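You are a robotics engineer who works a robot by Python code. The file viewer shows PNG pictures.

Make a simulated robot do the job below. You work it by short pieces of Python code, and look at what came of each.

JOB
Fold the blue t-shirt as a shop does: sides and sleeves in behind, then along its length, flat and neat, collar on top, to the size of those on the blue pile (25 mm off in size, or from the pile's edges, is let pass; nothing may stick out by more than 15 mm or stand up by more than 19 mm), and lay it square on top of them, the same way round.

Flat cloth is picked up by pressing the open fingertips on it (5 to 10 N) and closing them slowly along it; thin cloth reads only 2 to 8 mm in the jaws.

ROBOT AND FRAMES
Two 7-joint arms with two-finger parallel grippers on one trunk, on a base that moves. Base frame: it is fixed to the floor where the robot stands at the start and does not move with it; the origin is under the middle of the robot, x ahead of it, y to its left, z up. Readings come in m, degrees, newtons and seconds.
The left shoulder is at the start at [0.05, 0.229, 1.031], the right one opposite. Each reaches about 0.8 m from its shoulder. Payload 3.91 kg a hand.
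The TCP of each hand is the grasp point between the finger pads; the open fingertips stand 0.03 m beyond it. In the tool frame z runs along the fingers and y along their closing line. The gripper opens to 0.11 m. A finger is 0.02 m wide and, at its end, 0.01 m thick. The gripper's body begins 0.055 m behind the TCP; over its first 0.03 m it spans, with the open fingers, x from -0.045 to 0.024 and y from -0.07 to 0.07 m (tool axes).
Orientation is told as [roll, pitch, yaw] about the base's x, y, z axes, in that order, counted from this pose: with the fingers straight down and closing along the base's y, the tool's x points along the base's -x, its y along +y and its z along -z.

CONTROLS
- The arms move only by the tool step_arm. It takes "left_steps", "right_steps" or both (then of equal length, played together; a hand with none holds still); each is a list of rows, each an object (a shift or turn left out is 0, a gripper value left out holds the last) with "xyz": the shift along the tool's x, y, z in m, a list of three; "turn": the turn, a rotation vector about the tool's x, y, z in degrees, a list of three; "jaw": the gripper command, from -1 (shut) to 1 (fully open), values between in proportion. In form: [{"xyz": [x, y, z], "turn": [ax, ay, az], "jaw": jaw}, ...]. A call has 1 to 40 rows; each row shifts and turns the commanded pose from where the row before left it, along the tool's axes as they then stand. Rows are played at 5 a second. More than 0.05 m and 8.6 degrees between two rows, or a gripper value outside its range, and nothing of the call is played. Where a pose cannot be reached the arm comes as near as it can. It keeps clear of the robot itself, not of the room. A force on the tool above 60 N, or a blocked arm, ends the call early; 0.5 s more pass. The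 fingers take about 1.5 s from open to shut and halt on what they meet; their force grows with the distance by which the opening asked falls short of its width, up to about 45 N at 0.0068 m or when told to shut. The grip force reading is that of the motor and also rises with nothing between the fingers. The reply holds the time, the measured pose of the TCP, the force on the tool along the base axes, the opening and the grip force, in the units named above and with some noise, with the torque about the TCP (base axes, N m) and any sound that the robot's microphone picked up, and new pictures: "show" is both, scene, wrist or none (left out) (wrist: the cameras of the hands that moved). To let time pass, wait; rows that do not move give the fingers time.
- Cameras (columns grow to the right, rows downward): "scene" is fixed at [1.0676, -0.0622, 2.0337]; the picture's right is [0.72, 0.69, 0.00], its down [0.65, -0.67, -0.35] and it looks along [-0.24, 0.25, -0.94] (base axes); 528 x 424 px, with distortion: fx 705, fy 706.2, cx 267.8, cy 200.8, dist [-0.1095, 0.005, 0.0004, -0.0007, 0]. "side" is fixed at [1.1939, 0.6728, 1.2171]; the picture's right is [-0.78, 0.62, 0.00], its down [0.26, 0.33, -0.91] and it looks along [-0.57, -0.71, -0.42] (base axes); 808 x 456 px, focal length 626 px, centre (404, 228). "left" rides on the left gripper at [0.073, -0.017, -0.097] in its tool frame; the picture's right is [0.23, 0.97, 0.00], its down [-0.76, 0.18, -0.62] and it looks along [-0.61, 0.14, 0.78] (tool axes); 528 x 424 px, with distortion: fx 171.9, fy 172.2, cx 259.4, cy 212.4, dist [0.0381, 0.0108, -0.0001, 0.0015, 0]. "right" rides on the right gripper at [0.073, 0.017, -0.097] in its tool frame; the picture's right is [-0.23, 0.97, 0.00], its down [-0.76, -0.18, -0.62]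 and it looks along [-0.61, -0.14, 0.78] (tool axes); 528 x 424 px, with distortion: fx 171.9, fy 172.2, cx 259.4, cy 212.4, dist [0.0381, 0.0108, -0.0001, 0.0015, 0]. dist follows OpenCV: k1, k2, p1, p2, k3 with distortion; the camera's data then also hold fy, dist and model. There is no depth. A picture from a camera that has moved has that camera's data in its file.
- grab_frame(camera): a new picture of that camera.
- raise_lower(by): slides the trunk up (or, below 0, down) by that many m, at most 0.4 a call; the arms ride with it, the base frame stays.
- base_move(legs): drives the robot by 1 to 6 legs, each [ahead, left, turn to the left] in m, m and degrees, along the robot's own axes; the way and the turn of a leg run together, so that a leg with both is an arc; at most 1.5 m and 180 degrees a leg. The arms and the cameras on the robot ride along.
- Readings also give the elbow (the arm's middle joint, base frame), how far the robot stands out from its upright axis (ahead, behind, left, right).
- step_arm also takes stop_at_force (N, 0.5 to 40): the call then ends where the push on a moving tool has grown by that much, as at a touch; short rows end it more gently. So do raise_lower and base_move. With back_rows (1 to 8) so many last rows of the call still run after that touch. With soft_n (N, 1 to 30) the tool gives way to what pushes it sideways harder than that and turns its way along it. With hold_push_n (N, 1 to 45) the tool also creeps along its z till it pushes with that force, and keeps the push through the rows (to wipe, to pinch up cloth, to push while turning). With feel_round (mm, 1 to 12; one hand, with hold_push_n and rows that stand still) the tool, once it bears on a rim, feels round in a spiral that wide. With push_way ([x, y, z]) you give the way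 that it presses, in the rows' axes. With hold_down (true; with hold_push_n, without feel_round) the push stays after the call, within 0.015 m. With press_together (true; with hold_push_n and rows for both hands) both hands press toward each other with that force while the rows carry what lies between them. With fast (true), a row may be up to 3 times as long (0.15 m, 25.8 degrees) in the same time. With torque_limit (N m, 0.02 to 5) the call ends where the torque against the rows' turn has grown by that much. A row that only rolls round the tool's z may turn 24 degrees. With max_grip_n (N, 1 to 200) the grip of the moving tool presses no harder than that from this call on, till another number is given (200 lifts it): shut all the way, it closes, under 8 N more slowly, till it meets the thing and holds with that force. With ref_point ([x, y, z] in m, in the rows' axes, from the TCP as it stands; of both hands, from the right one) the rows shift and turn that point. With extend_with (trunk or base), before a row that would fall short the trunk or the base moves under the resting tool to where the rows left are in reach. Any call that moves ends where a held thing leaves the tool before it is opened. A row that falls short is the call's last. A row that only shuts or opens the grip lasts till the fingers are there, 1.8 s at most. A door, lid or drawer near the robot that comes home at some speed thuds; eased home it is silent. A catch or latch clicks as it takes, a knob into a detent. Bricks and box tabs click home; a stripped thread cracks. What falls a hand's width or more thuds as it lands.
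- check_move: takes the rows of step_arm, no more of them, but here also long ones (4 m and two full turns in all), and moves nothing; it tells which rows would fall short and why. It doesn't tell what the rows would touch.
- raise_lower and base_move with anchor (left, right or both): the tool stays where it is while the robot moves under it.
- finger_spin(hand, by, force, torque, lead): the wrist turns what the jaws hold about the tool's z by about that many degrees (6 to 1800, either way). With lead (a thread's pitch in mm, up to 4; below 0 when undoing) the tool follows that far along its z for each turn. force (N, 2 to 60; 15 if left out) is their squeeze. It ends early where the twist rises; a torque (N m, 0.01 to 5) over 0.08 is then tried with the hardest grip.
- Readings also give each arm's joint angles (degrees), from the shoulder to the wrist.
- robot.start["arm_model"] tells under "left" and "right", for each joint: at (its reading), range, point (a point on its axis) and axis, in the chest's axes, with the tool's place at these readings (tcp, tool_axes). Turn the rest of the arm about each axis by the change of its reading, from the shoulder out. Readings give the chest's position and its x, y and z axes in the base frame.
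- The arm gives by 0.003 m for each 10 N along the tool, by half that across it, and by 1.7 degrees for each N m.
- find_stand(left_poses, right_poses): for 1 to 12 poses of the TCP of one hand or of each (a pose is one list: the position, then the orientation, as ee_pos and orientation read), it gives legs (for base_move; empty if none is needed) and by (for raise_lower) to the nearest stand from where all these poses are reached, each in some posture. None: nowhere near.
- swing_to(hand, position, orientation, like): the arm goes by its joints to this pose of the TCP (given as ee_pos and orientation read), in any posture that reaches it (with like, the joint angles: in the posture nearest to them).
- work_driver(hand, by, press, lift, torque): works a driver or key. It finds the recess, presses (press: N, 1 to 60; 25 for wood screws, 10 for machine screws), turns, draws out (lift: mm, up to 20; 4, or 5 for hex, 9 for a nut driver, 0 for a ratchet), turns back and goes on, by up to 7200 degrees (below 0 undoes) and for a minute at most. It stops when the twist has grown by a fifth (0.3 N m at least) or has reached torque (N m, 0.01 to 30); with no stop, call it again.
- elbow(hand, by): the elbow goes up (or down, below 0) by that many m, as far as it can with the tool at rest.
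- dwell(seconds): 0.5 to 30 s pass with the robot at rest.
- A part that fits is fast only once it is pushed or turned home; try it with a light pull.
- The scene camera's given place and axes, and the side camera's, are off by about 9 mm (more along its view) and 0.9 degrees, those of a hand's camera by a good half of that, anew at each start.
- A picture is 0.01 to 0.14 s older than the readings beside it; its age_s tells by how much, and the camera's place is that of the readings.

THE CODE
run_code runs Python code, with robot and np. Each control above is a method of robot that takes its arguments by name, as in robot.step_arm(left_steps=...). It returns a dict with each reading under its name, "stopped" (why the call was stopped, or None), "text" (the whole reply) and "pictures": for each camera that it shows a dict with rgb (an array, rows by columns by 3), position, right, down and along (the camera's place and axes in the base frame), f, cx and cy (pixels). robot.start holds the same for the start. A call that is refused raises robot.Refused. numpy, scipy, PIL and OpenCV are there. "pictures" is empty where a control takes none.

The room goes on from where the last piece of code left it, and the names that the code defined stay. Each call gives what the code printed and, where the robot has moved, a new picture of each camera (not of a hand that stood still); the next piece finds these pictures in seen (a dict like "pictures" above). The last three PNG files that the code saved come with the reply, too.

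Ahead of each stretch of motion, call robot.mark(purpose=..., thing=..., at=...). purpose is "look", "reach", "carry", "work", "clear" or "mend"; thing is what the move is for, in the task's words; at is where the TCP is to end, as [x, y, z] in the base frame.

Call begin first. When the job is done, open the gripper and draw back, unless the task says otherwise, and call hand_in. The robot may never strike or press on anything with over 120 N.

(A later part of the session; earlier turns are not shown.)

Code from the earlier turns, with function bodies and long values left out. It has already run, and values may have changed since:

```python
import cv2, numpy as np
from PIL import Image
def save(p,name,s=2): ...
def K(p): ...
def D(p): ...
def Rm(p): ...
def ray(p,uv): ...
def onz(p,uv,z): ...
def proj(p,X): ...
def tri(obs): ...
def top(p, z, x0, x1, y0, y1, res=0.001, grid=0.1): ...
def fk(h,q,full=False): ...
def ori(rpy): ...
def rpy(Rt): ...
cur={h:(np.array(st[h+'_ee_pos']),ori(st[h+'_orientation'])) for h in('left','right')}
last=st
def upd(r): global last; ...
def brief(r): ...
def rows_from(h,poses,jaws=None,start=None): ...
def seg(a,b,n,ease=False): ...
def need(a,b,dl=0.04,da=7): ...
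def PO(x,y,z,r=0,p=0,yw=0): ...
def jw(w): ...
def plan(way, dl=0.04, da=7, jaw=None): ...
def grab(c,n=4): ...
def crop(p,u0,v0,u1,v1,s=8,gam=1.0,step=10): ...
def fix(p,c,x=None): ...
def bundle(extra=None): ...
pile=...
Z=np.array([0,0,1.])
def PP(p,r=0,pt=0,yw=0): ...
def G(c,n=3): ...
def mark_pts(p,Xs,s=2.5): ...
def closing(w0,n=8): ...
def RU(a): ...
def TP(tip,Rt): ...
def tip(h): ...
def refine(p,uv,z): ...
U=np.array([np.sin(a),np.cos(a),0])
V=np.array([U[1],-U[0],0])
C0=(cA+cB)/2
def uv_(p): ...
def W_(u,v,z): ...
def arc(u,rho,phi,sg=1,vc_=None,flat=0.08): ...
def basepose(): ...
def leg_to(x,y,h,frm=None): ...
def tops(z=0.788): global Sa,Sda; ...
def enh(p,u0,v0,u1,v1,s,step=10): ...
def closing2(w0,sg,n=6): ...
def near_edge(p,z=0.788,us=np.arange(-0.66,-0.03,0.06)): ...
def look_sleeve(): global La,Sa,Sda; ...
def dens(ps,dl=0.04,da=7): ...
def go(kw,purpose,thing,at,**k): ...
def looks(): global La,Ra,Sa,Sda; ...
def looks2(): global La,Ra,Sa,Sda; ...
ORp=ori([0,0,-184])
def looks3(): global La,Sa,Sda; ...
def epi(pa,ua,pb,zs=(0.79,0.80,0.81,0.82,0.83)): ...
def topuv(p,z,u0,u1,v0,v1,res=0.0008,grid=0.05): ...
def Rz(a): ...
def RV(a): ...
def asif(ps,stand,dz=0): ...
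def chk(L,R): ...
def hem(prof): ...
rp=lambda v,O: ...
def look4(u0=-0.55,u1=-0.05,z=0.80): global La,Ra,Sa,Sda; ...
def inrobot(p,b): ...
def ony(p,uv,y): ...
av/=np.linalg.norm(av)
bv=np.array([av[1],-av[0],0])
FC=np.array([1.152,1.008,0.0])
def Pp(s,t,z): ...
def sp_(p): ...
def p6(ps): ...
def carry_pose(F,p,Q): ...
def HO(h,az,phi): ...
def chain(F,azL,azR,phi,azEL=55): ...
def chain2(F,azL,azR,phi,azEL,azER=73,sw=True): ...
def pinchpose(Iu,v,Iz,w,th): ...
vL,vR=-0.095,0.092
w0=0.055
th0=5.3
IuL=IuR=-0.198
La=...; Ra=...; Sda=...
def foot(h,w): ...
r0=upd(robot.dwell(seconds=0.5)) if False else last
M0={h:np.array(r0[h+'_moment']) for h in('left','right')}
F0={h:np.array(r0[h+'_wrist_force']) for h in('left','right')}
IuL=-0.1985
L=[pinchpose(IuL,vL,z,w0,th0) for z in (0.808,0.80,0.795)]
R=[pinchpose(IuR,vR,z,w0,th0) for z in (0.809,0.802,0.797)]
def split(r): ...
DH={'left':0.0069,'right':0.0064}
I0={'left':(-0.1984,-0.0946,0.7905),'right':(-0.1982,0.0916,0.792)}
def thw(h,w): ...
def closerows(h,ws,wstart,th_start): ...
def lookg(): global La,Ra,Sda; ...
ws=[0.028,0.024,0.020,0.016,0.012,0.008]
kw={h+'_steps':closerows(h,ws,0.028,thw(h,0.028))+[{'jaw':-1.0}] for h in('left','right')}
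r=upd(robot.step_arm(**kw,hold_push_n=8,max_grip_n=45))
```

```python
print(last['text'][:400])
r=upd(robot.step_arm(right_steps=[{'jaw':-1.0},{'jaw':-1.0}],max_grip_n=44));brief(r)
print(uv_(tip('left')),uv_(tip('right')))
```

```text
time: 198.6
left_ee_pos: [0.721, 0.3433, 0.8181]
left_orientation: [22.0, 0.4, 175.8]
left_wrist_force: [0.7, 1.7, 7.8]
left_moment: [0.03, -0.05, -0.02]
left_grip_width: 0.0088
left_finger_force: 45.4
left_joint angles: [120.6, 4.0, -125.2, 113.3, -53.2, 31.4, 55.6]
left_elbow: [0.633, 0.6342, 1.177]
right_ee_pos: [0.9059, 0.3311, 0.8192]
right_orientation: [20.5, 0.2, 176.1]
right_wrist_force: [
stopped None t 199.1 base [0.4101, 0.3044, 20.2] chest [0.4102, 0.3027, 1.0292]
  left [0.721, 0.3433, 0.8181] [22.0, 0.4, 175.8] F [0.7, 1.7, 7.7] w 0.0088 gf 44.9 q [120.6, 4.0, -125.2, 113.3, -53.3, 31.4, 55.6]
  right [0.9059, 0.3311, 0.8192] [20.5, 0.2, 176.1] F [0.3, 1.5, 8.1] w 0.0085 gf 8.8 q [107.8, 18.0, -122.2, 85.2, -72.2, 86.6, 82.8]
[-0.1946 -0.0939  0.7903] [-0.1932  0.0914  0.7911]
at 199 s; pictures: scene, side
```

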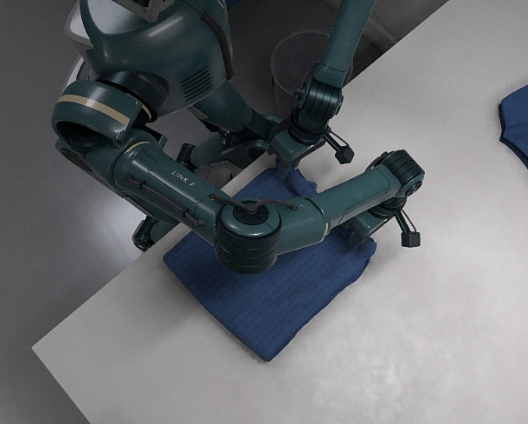

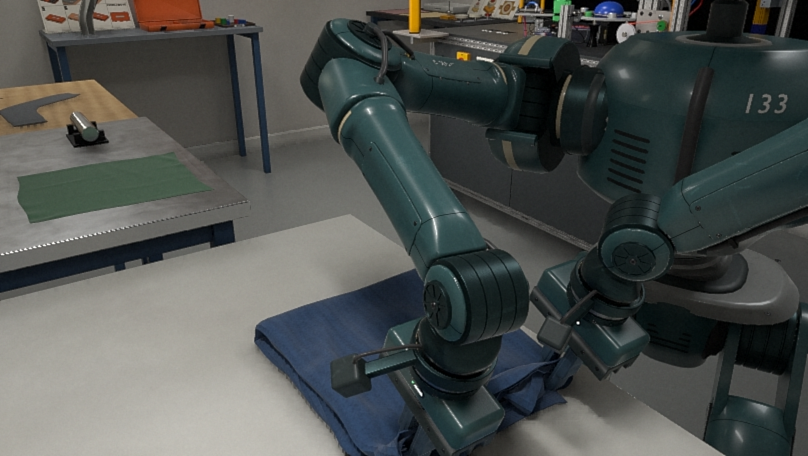

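```python
r=upd(robot.step_arm(right_steps=[{'jaw':-1.0},{'jaw':-1.0}],max_grip_n=200));brief(r)
```

```text
stopped None t 199.6 base [0.4101, 0.3044, 20.2] chest [0.4102, 0.3027, 1.0292]
  left [0.721, 0.3433, 0.8181] [22.0, 0.4, 175.8] F [0.7, 1.7, 7.7] w 0.0088 gf 44.9 q [120.6, 4.0, -125.2, 113.3, -53.3, 31.4, 55.6]
  right [0.9059, 0.3312, 0.8192] [20.5, 0.2, 176.1] F [0.3, 1.5, 7.9] w 0.0085 gf 8.7 q [107.8, 18.0, -122.2, 85.2, -72.2, 86.6, 82.8]
at 200 s; pictures: scene, side
```

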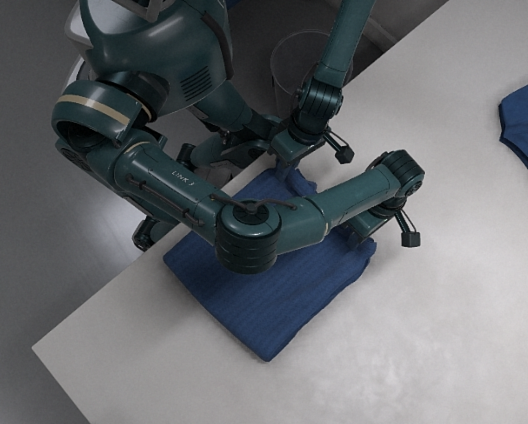

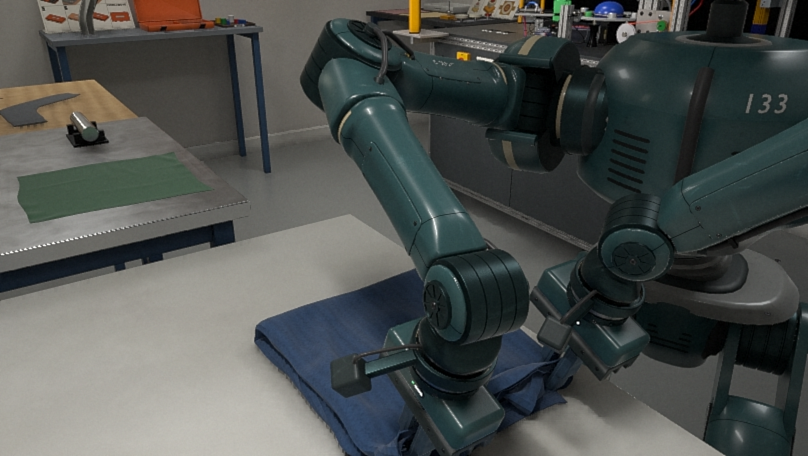

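```python
r=upd(robot.step_arm(right_steps=[{'jaw':float(jw(0.004))},{'jaw':-1.0},{}]));brief(r)
```

```text
stopped None t 201.5 base [0.4101, 0.3044, 20.2] chest [0.4104, 0.3027, 1.0292]
  left [0.7211, 0.3432, 0.818] [22.0, 0.4, 175.8] F [0.6, 1.7, 7.8] w 0.0088 gf 45.0 q [120.6, 4.0, -125.2, 113.3, -53.2, 31.4, 55.6]
  right [0.9057, 0.3314, 0.8218] [20.8, 0.1, 176.1] F [-0.7, 0.2, 3.5] w 0.006 gf 25.6 q [108.0, 17.9, -122.0, 85.1, -71.9, 87.2, 82.7]
at 202 s; pictures: scene, side
```

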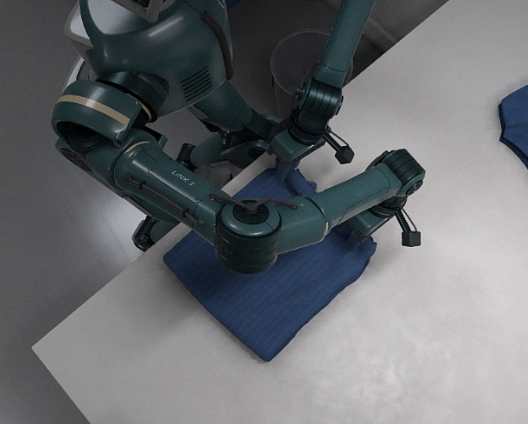

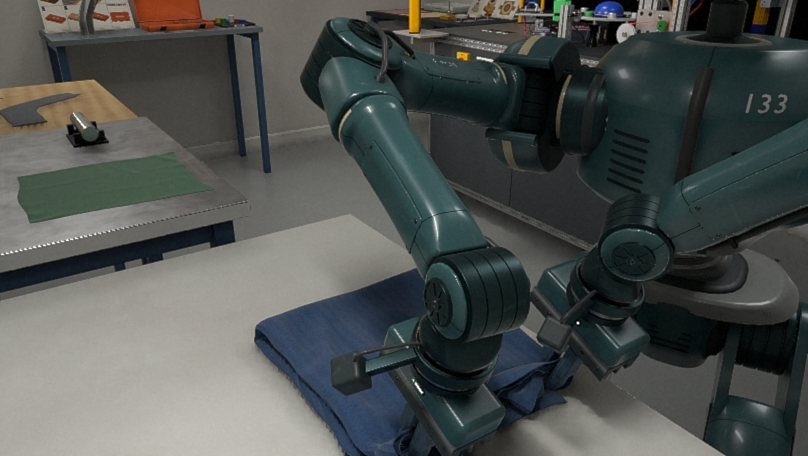

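```python
uG=-0.194;vL,vR=-0.094,0.0915
pr=[(0.0,0.80,-21),(0.0,0.818,-19),(-0.003,0.84,-16),(-0.008,0.865,-13)]
L=[TP(W_(uG+d,vL,z),RV(a)@ORp) for d,z,a in pr];R=[TP(W_(uG+d,vR,z),RV(a)@ORp) for d,z,a in pr]
r=go({'left_steps':rows_from('left',L),'right_steps':rows_from('right',R)},'carry','folded blue t-shirt',Pp(-0.277,-0.094,0.85))
lookg();crop(Sda,300,230,640,456,4,0.55,20).save('b.png')
```

```text
stopped None t 202.9 base [0.4101, 0.3044, 20.2] chest [0.4112, 0.3027, 1.0292]
  left [0.7201, 0.3307, 0.8912] [12.8, -0.3, 176.1] F [0.7, -0.4, -0.6] w 0.0083 gf 43.6 q [130.6, 1.3, -116.6, 109.6, -45.6, 47.2, 58.7]
  right [0.906, 0.3163, 0.8882] [13.1, -0.4, 176.0] F [-0.3, 0.0, -0.4] w 0.0052 gf 45.4 q [115.3, 26.7, -117.3, 91.7, -69.0, 88.2, 80.9]
at 203 s; pictures: scene, right, left, side, a.png, b.png
```

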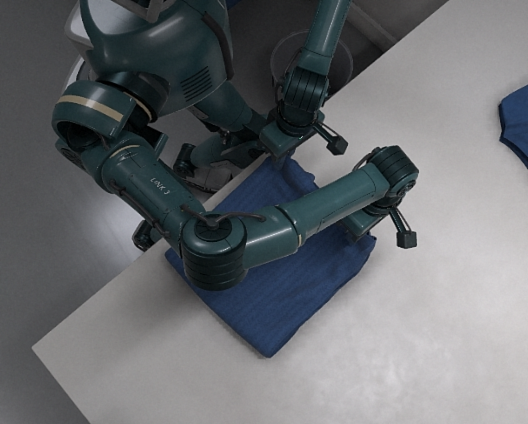

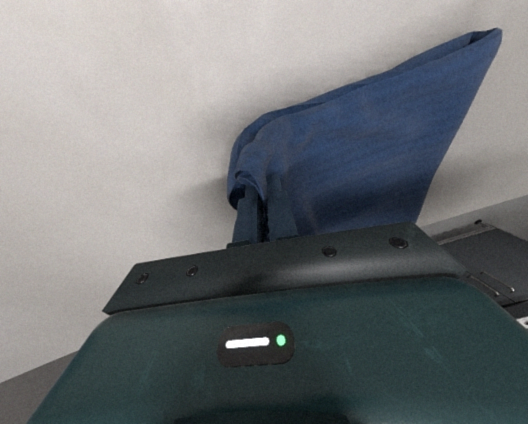

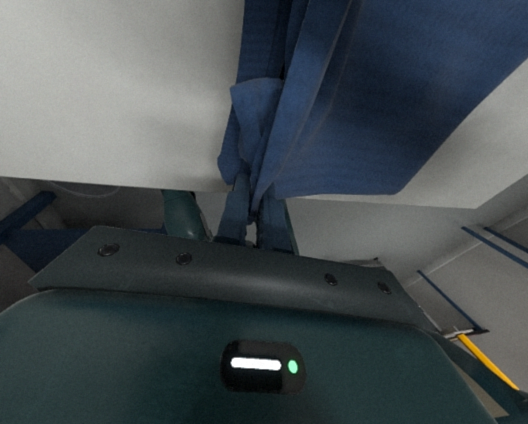

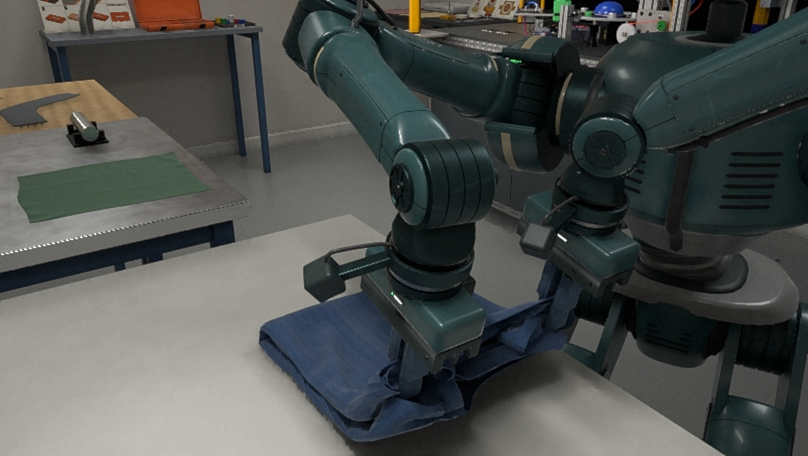

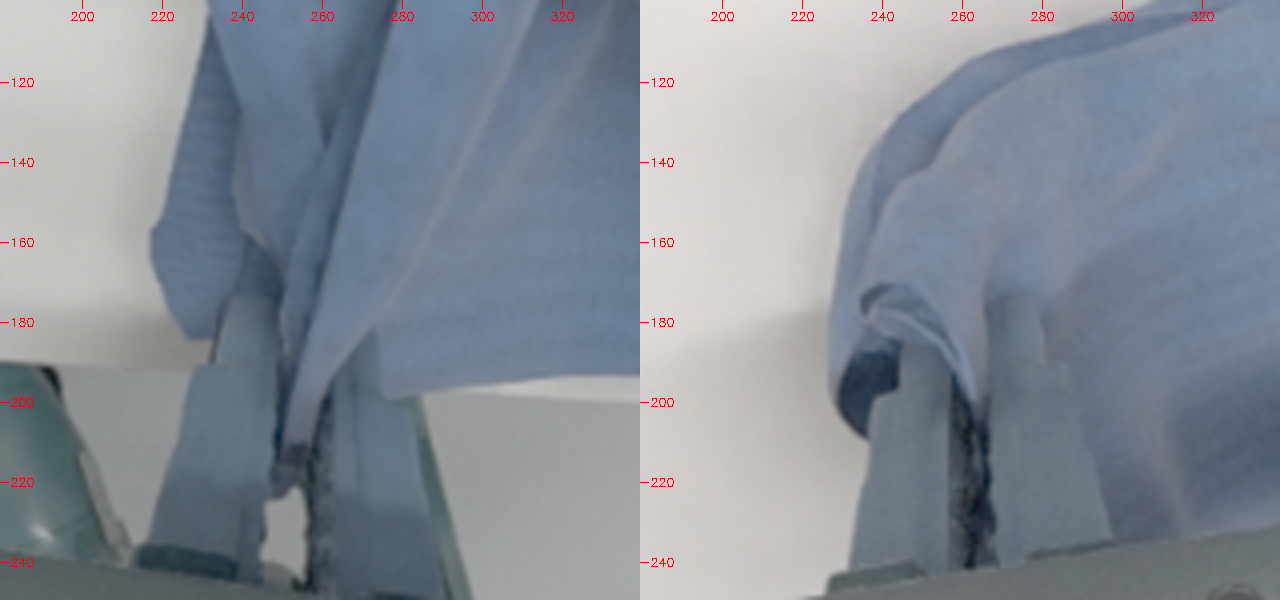

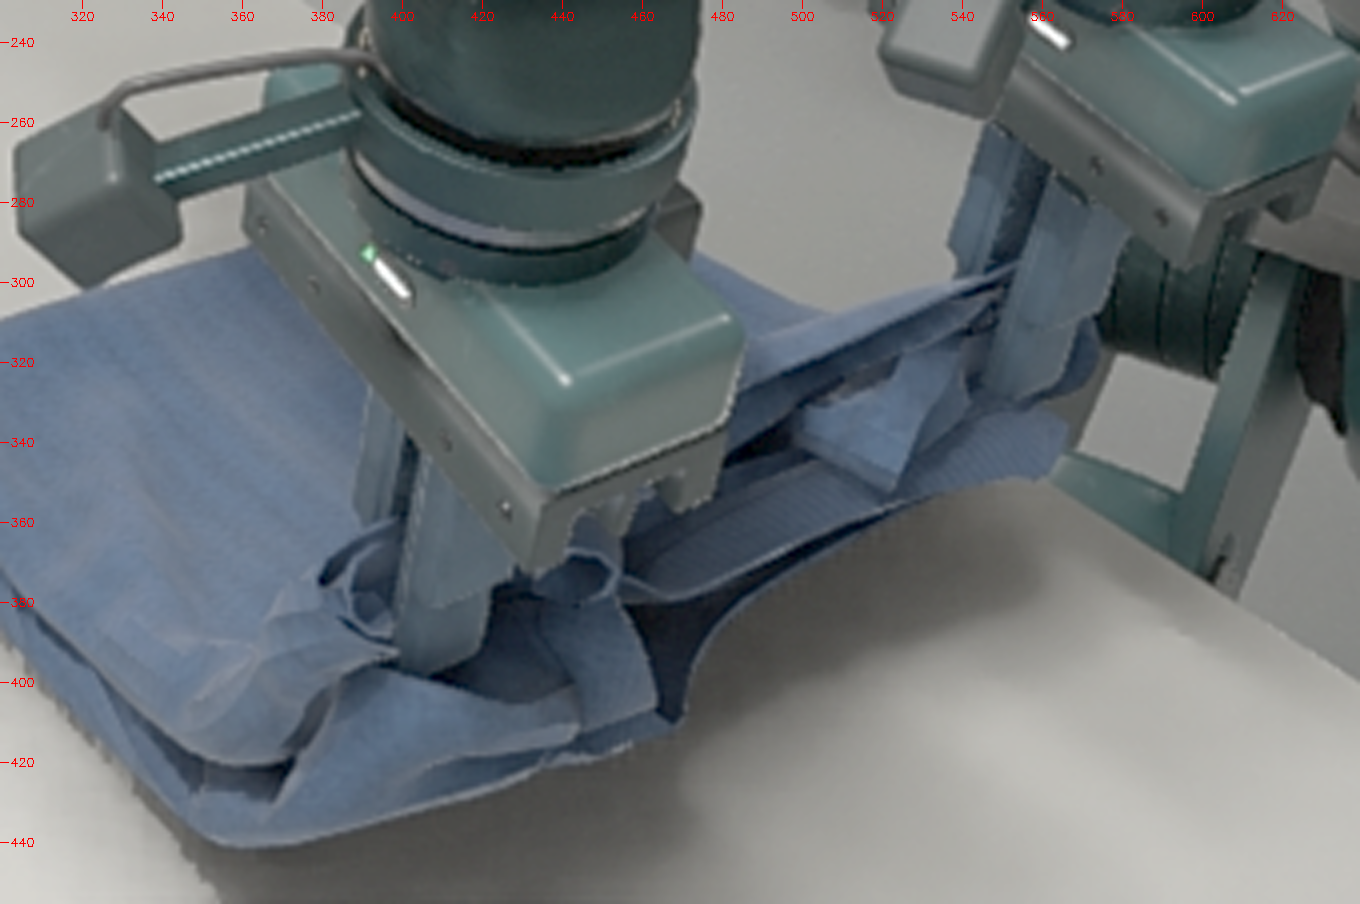

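```python
Sda=G('side',16);Ra=G('right',16);Sa=G('scene',10)
crop(Sda,330,345,520,450,7,0.45,10).save('a.png');crop(Ra,205,90,325,240,7,0.42,10).save('b.png');crop(Sa,240,140,420,300,6,0.5,10).save('c.png')
T=tip('right');print(proj(Sda,T),proj(Sda,T-Z*0.03),proj(Sda,tip('left')))
```

```text
[[404.80981138 381.95854008]] [[404.82646692 408.12581018]] [[550.66643025 317.93787302]]
at 203 s; pictures: a.png, b.png, c.png
```

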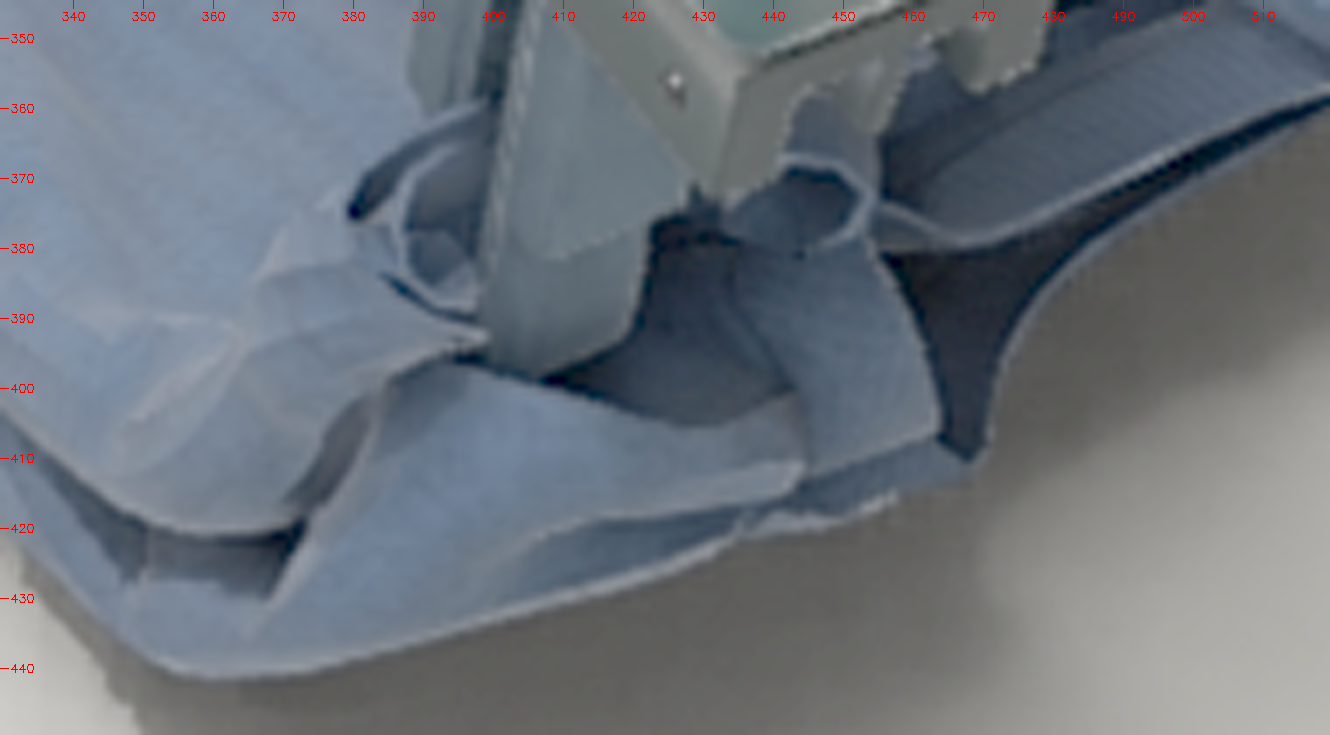

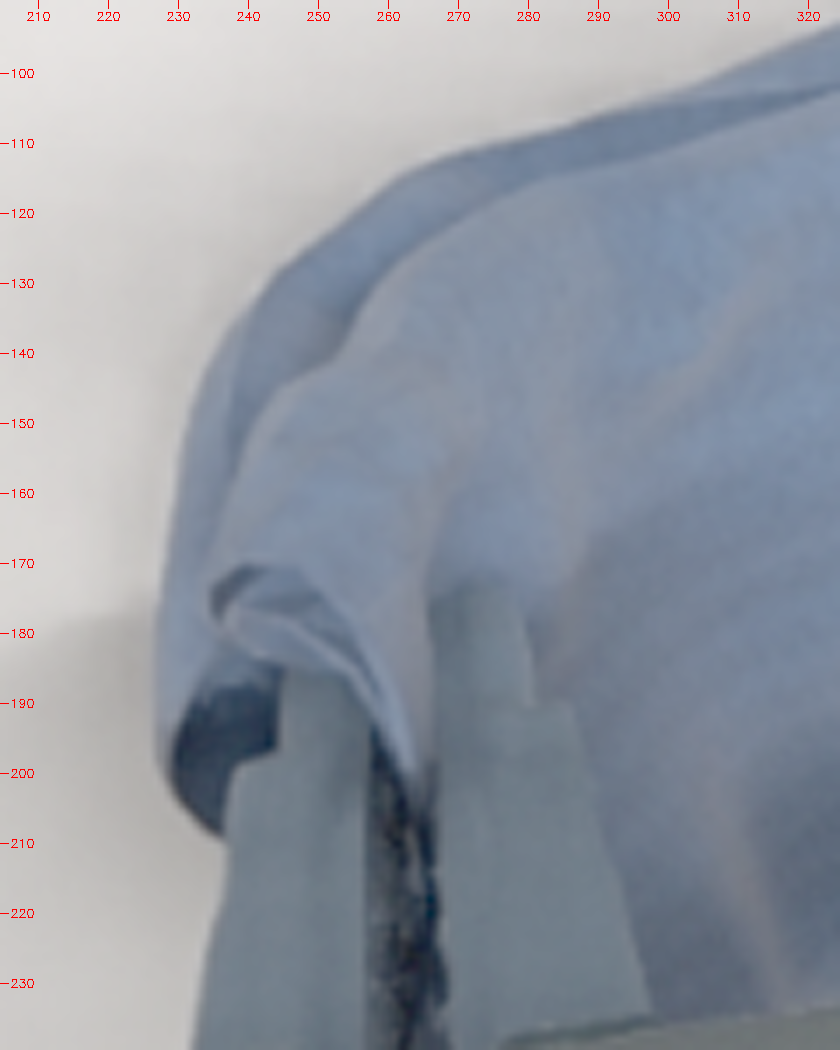

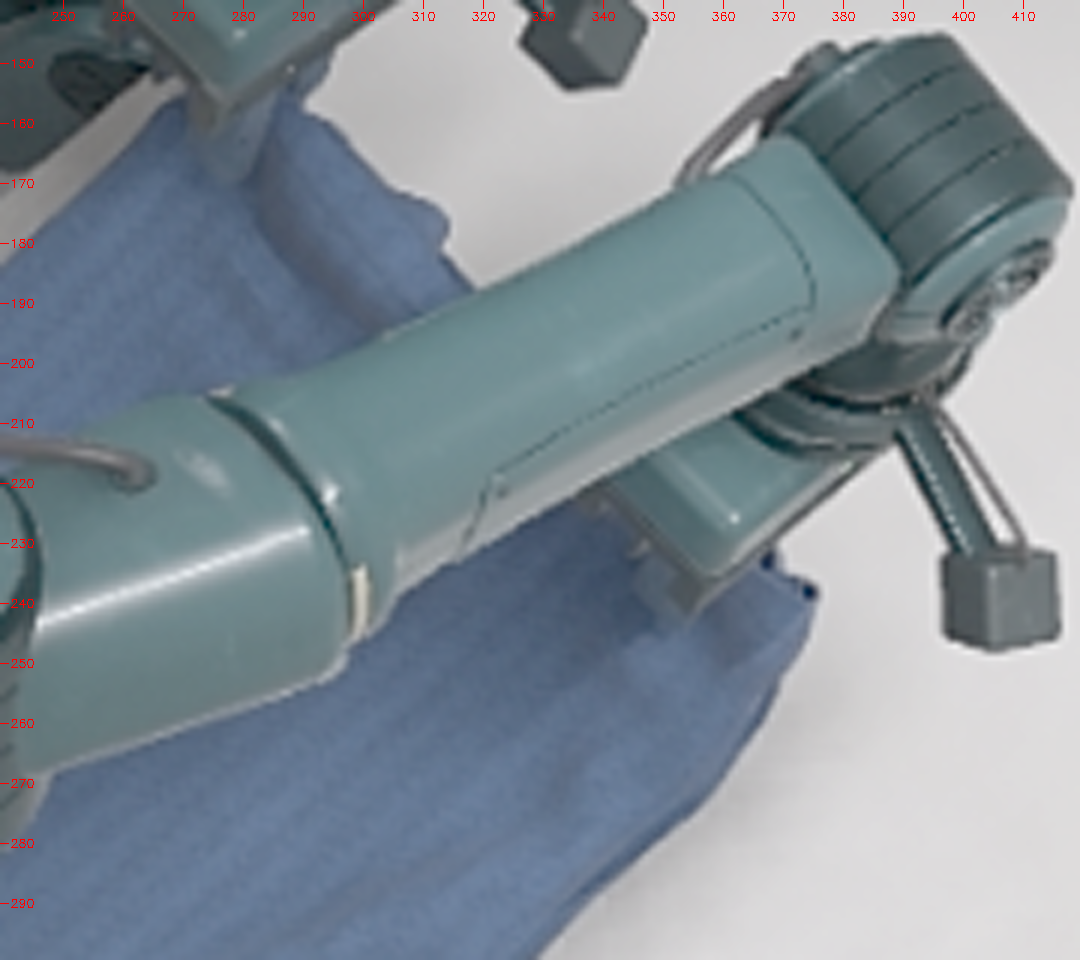

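```python
pr=[(-0.010,0.89,-11),(-0.017,0.915,-9),(-0.023,0.94,-7),(-0.028,0.965,-5),(-0.031,0.99,-3),(-0.033,1.015,-1),(-0.033,1.04,1),(-0.032,1.062,3),(-0.030,1.082,5),(-0.027,1.10,7),(-0.023,1.115,9),(-0.02,1.128,10)]
dv=np.linspace(0.002,0.02,len(pr))
L=[TP(W_(uG+d,vL+e,z),RV(a)@ORp) for (d,z,a),e in zip(pr,dv)];R=[TP(W_(uG+d,vR+e,z),RV(a)@ORp) for (d,z,a),e in zip(pr,dv)]
r=go({'left_steps':rows_from('left',L),'right_steps':rows_from('right',R)},'carry','folded blue t-shirt',Pp(-0.277,-0.094,0.85))
if r:
    Sda=G('side',10);Ra=G('right',8);La=G('left',8);Sa=G('scene',6)
    crop(Sda,330,30,700,420,3,0.5,20).save('a.png');Image.fromarray(np.hstack([np.array(crop(La,160,40,360,250,3,0.5,20)),np.array(crop(Ra,160,40,360,250,3,0.45,20))])).save('b.png')
```

```text
stopped None t 206.1 base [0.4101, 0.3044, 20.2] chest [0.411, 0.3025, 1.0292]
  left [0.7383, 0.3058, 1.1575] [-9.9, -0.1, 176.1] F [0.3, -0.1, -0.7] w 0.0078 gf 41.4 q [150.1, -13.1, -101.6, 61.9, -33.6, 105.6, 47.8]
  right [0.9224, 0.2928, 1.1572] [-10.0, 0.3, 176.0] F [-0.3, 0.3, -0.9] w 0.005 gf 44.9 q [134.0, 32.9, -101.4, 71.2, -54.5, 104.5, 66.8]
at 207 s; pictures: scene, right, left, side, a.png, b.png
```

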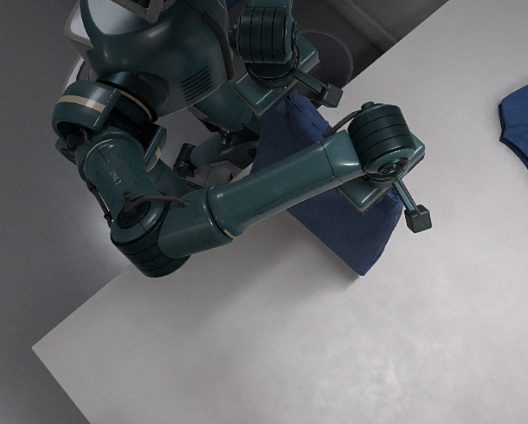

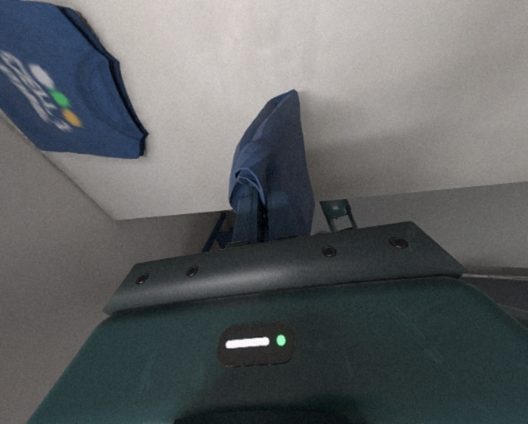

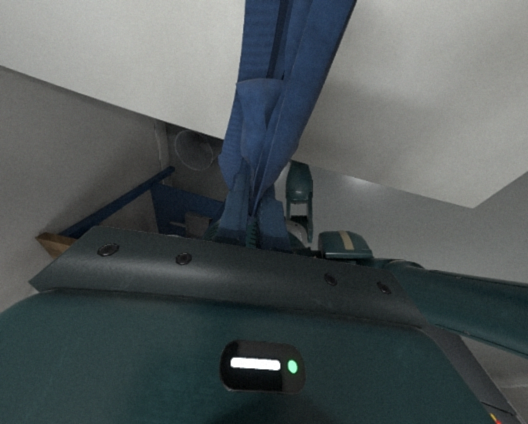

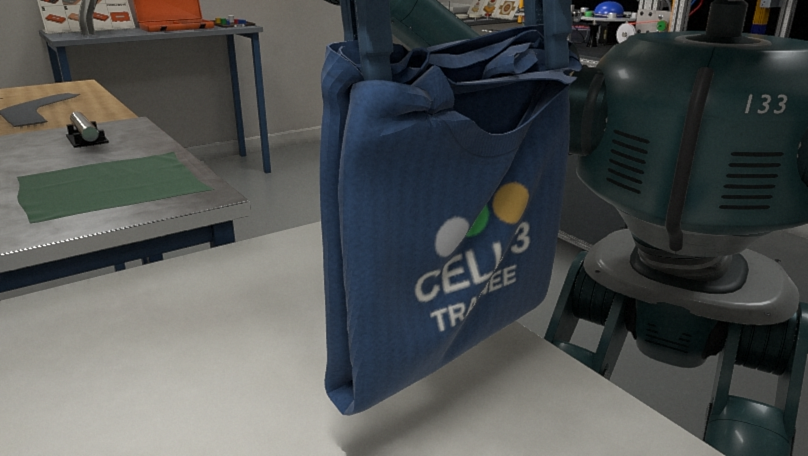

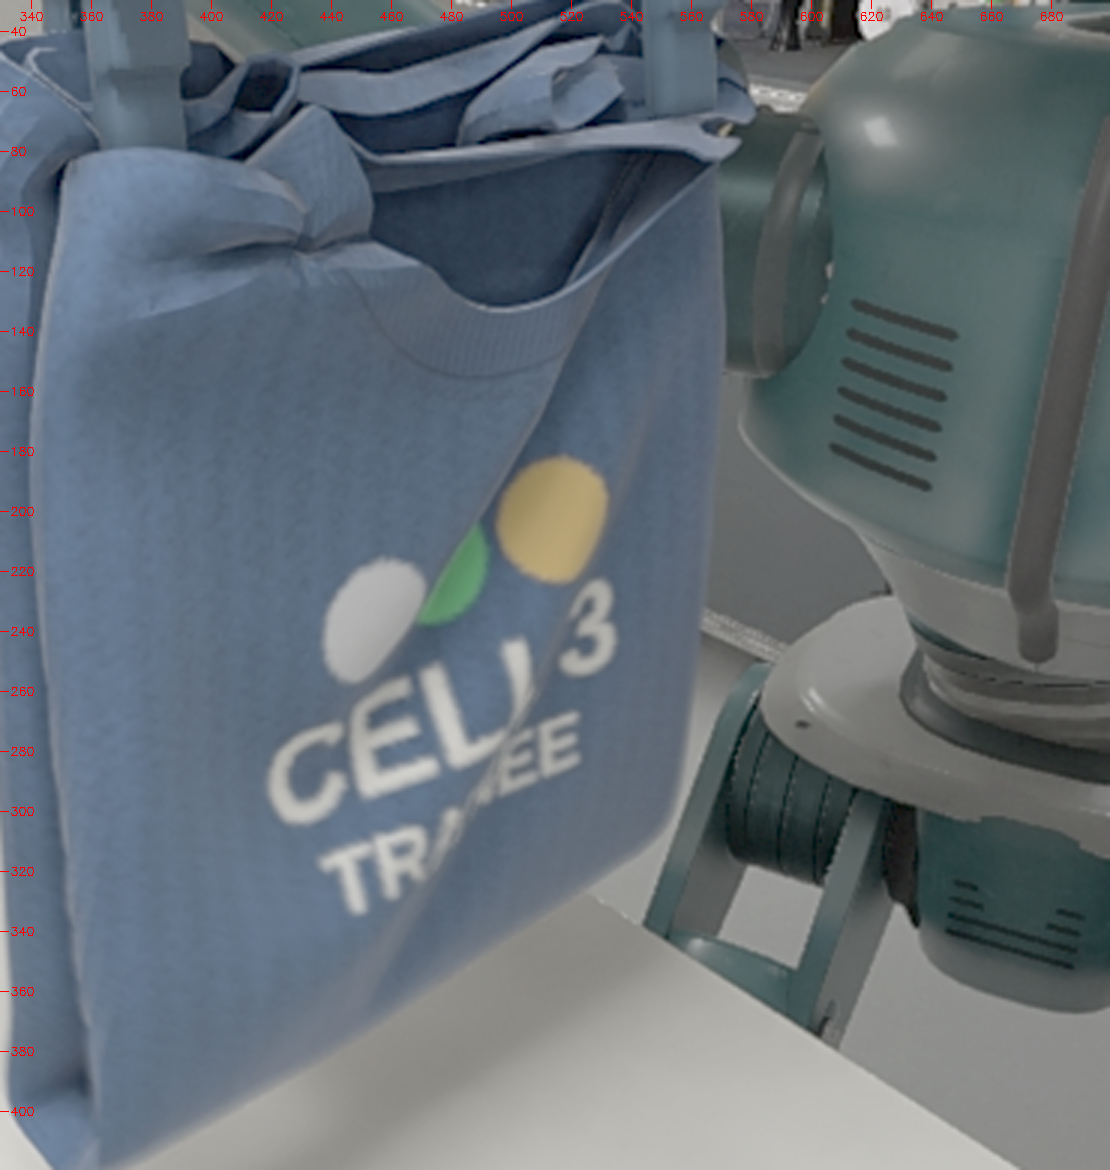

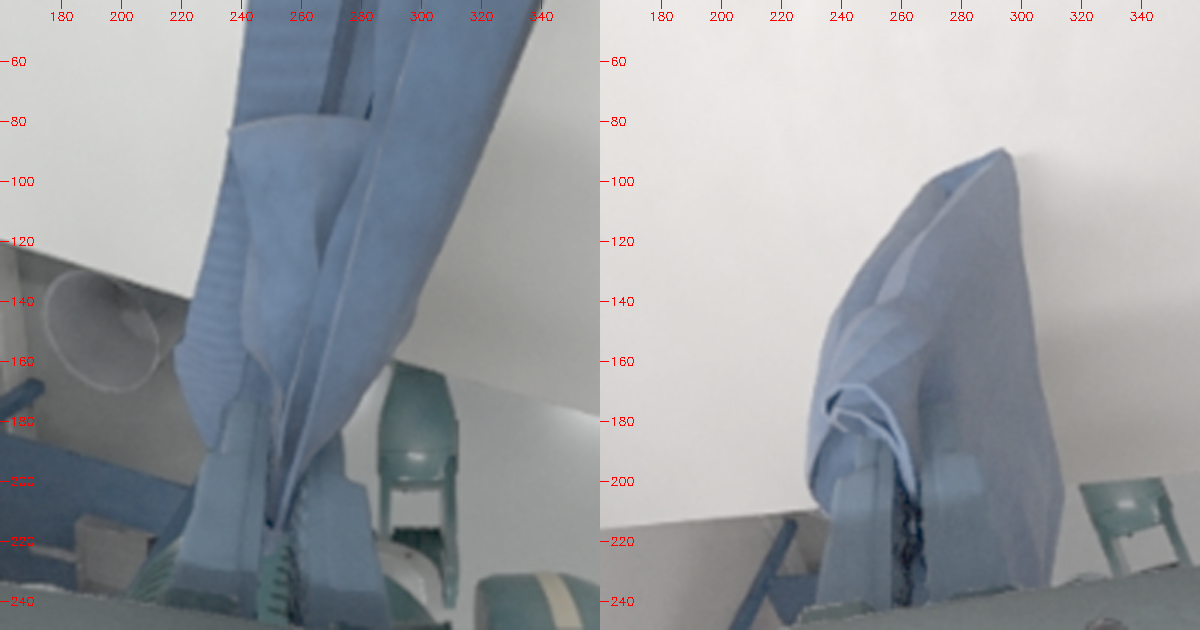

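```python
for nm,o in [('far corner',[(Sda,(346,414)),(Sa,(361,275)),(Ra,(281,94))])]:
    X,e=tri(o);print(nm,uv_(X),e)
def onu(p,uv,u):
    o,d=ray(p,uv);return o+d*(u-(o-C0)@U)/(d@U)
for u in(-0.21,-0.225):
    print(u,[uv_(onu(Sda,q,u)) for q in [(350,414),(450,358),(545,308),(560,250),(568,120),(340,180)]])
print(uv_(tip('left')),uv_(tip('right')))
def toppile(p,z,s0=-0.45,s1=0.08,t0=-0.22,t1=0.22,res=0.0005,grid=0.05,gam=0.6):
    ss=np.arange(s1,s0,-res);ts=np.arange(t0,t1,res)
    S_,T_=np.meshgrid(ss,ts,indexing='ij')
    P=FC[None,:]+S_.ravel()[:,None]*av+T_.ravel()[:,None]*bv+Z*z
    q=proj(p,P).astype(np.float32).reshape(S_.shape+(2,))
    im=cv2.remap(np.ascontiguousarray(p['rgb']),q[...,0],q[...,1],cv2.INTER_CUBIC);im=((im/255.)**gam*255).astype(np.uint8)
    ov=im.copy()
    for s in np.arange(np.ceil(s0/grid)*grid,s1,grid):
        r=int(round((s1-s)/res));cv2.line(ov,(0,r),(im.shape[1],r),(255,255,0),1)
    for t in np.arange(np.ceil(t0/grid)*grid,t1,grid):
        c=int(round((t-t0)/res));cv2.line(ov,(c,0),(c,im.shape[0]),(255,255,0),1)
    im=cv2.addWeighted(im,0.8,ov,0.2,0)
    for s in np.arange(np.ceil(s0/grid)*grid,s1,grid):
        r=int(round((s1-s)/res));cv2.putText(im,'%.2f'%s,(2,r-2),0,0.4,(255,60,60),1)
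    for t in np.arange(np.ceil(t0/grid)*grid,t1,grid):
        c=int(round((t-t0)/res));cv2.putText(im,'%.2f'%t,(c+2,12),0,0.4,(255,60,60),1)
    for k,x in pile.items():
        w=sp_(x);cv2.drawMarker(im,(int((w[1]-t0)/res),int((s1-w[0])/res)),(255,0,0),0,12,1)
    return Image.fromarray(im)
toppile(Ra,0.809).save('a.png');RaP=Ra;print({k:sp_(x) for k,x in pile.items()})
```

```text
far corner [-0.2232  0.1448  0.831 ] [0.0024, 0.011, 0.0111]
-0.21 [array([-0.21  ,  0.147 ,  0.8444]), array([-0.21  ,  0.0354,  0.8589]), array([-0.21  , -0.0921,  0.8713]), array([-0.21  , -0.1056,  0.9361]), array([-0.21  , -0.0965,  1.0738]), array([-0.21  ,  0.1464,  1.0634])]
-0.225 [array([-0.225,  0.139,  0.83 ]), array([-0.225 ,  0.0232,  0.845 ]), array([-0.225 , -0.1092,  0.8579]), array([-0.225 , -0.1232,  0.9252]), array([-0.225 , -0.1138,  1.0681]), array([-0.225 ,  0.1384,  1.0574])]
[-0.2144 -0.0742  1.1279] [-0.2145  0.1106  1.1277]
{'colN': array([-0.364 , -0.0795,  0.8081]), 'colF': array([-0.3596,  0.0642,  0.8081]), 'shN': array([-0.314 , -0.139 ,  0.8081]), 'shF': array([-0.3111,  0.14  ,  0.8081]), 'fN': array([-0.0028, -0.138 ,  0.8081]), 'fF': array([0.0028, 0.1389, 0.8081])}
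at 207 s; pictures: a.png
```

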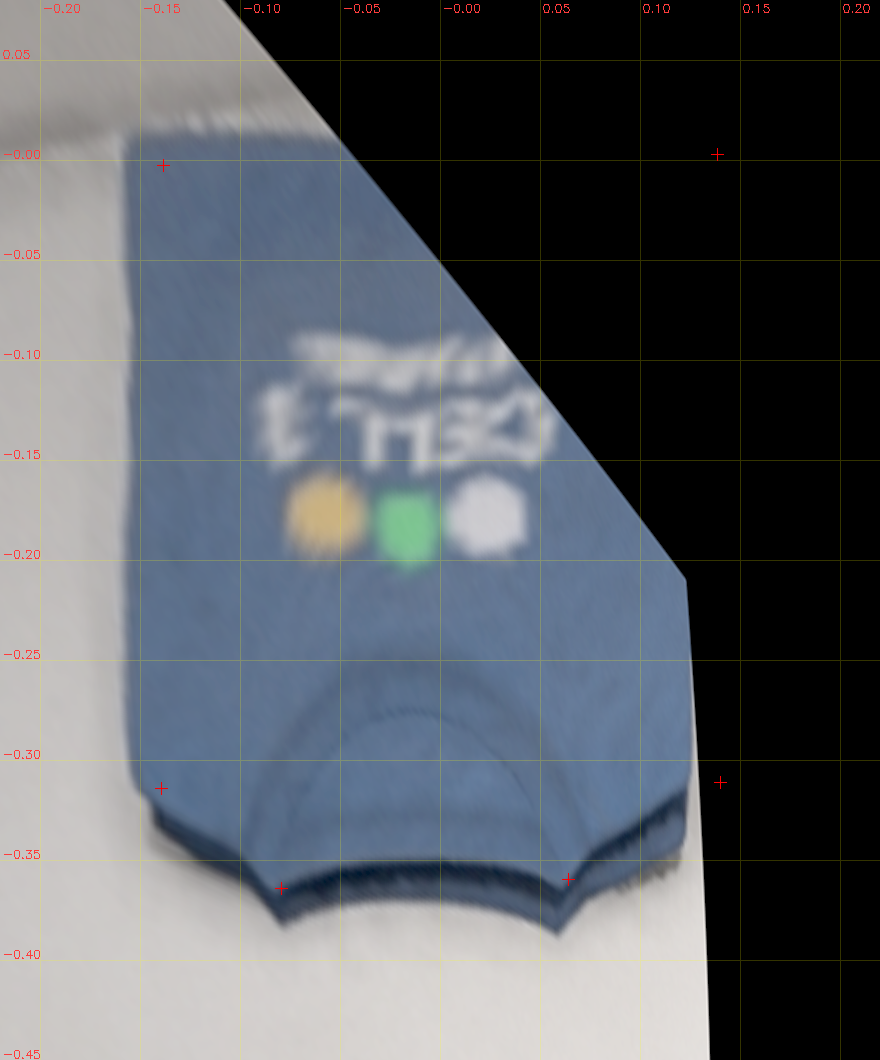

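```python
print(tri([(La,(193.5,150)),(Sa,(311,68))]))
for q in [(175,145),(193,130),(212,155),(195,170)]: print(onz(La,q,0.25).round(3))
def laypath(F,azL,azR,phi,s0=0.02,tc=-0.012):
    out={}
    for h,t,az,azE in (('left',-0.0925,azL,68),('right',0.0925,azR,73)):
        b=[TP(Pp(-0.15,t+tc-0.08,1.145),HO(h,(az+112)/2-12,48)),TP(Pp(s0,t+tc,1.13),HO(h,az,phi)),TP(Pp(s0,t+tc,1.08),HO(h,az,phi)),TP(Pp(-0.13,t+tc,0.97),HO(h,(az+azE)/2,(phi+42)/2)),TP(Pp(-0.277,t+tc,0.83),HO(h,azE,42)),TP(Pp(-0.25,t,0.85),HO(h,73,5)),TP(Pp(-0.39,t,0.84),HO(h,73,0))]
        out[h]=asif(b,F)
    return out
for F in [(0.54,0.49,46),(0.53,0.485,47),(0.52,0.48,48)]:
    for azL,azR,phi in [(42,55,82),(50,60,80)]:
        o=laypath(F,azL,azR,phi);t=chk(o['left'],o['right'])
        print(F,azL,azR,phi,'|',' / '.join(x[:170] for x in t.split('\n')))
```

```text
(array([0.4097182 , 0.79735429, 0.28405867]), [0.005, 0.005])
[0.402 0.935 0.25 ]
[0.513 0.812 0.25 ]
[0.394 0.702 0.25 ]
[0.267 0.82  0.25 ]
(0.54, 0.49, 46) 42 55 82 | every row is in reach
(0.54, 0.49, 46) 50 60 80 | every row is in reach
(0.53, 0.485, 47) 42 55 82 | every row is in reach
(0.53, 0.485, 47) 50 60 80 | right hand would fall short: row 2 (row 2: the arm is stretched; short by 0.006 m and 1.0 degrees; another posture of the arm reaches the last pose; with extend_with the 
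(0.52, 0.48, 48) 42 55 82 | left hand would fall short: row 6, 7 (row 6: joint 2 at its end (1 is at the shoulder); short by 0.01 m and 7.0 degrees; another posture of the arm reaches the last pose; / right hand would fall short: row 2 (row 2: the arm is stretched; short by 0.007 m and 1.0 degrees; another posture of the arm reaches the last pose; with extend_with the 
(0.52, 0.48, 48) 50 60 80 | left hand would fall short: row 6, 7 (row 6: joint 2 at its end (1 is at the shoulder); short by 0.009 m and 6.0 degrees; another posture of the arm reaches the last pose / right hand would fall short: row 2 (row 2: the arm is stretched; short by 0.016 m and 3.0 degrees; another posture of the arm reaches the last pose; with extend_with the
at 207 s; pictures: scene, side
```

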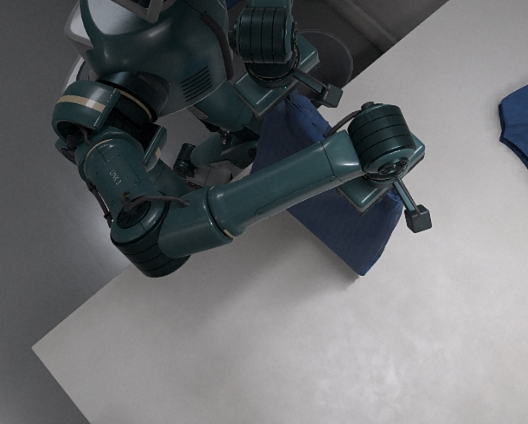

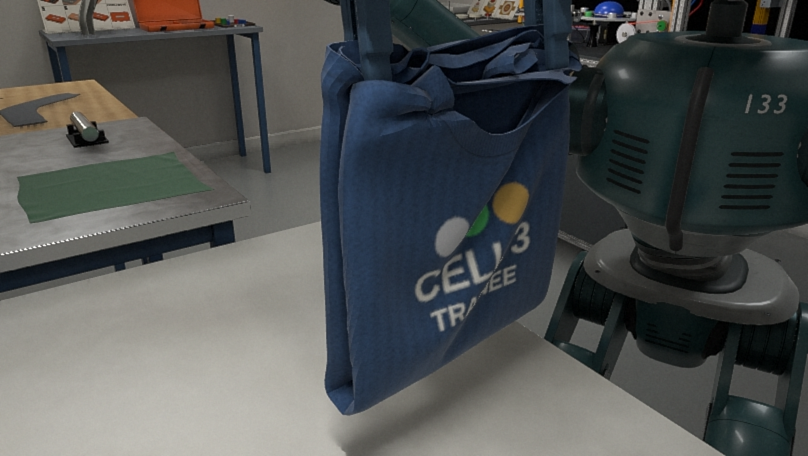

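```python
lg=leg_to(0.53,0.445,44);print(lg)
robot.mark(purpose='carry',thing='folded blue t-shirt',at=[float(v) for v in Pp(-0.277,-0.094,0.85)])
r=upd(robot.base_move(legs=[lg]));brief(r);print(r['text'][-300:])
Sda=G('side',8);Ra=G('right',8);La=G('left',8);Sa=G('scene',8)
crop(Sa,130,0,430,260,4,0.5,20).save('a.png');crop(Sda,560,180,808,456,4,0.5,20).save('b.png');Image.fromarray(np.hstack([np.array(crop(La,100,80,400,280,3,0.5,20)),np.array(crop(Ra,0,0,300,200,3,0.5,20))])).save('c.png')
```

```text
[0.1777929747189817, 0.05795130893791644, 23.836261476766076]
stopped stopped in leg 1: the robot was blocked (the scanner: something stands in the base's way); the commanded pose is now the measured one t 211.5 base [0.474, 0.3646, 31.5] chest [0.4745, 0.3651, 1.029]
  left [0.7948, 0.4328, 1.157] [-9.9, -0.1, -172.7] F [0.3, -0.2, -0.5] w 0.0078 gf 41.3 q [150.0, -13.0, -101.6, 61.9, -33.7, 105.5, 47.7]
  right [0.9775, 0.456, 1.1573] [-10.0, 0.3, -172.9] F [-0.4, 0.2, -0.8] w 0.005 gf 44.8 q [134.0, 32.9, -101.5, 71.3, -54.5, 104.4, 66.9]
ut: [0.56, 0.3, 0.3, 0.45]
chest position: [0.4745, 0.3651, 1.029]
chest axes: [[0.8526, 0.5225, -0.0001], [-0.5225, 0.8526, 0.0], [0.0001, 0.0, 1.0]]
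stops so far: 1
stopped in leg 1: the robot was blocked (the scanner: something stands in the base's way); the commanded pose is now the measured one
at 212 s; pictures: scene, right, left, side, a.png, b.png, c.png
```

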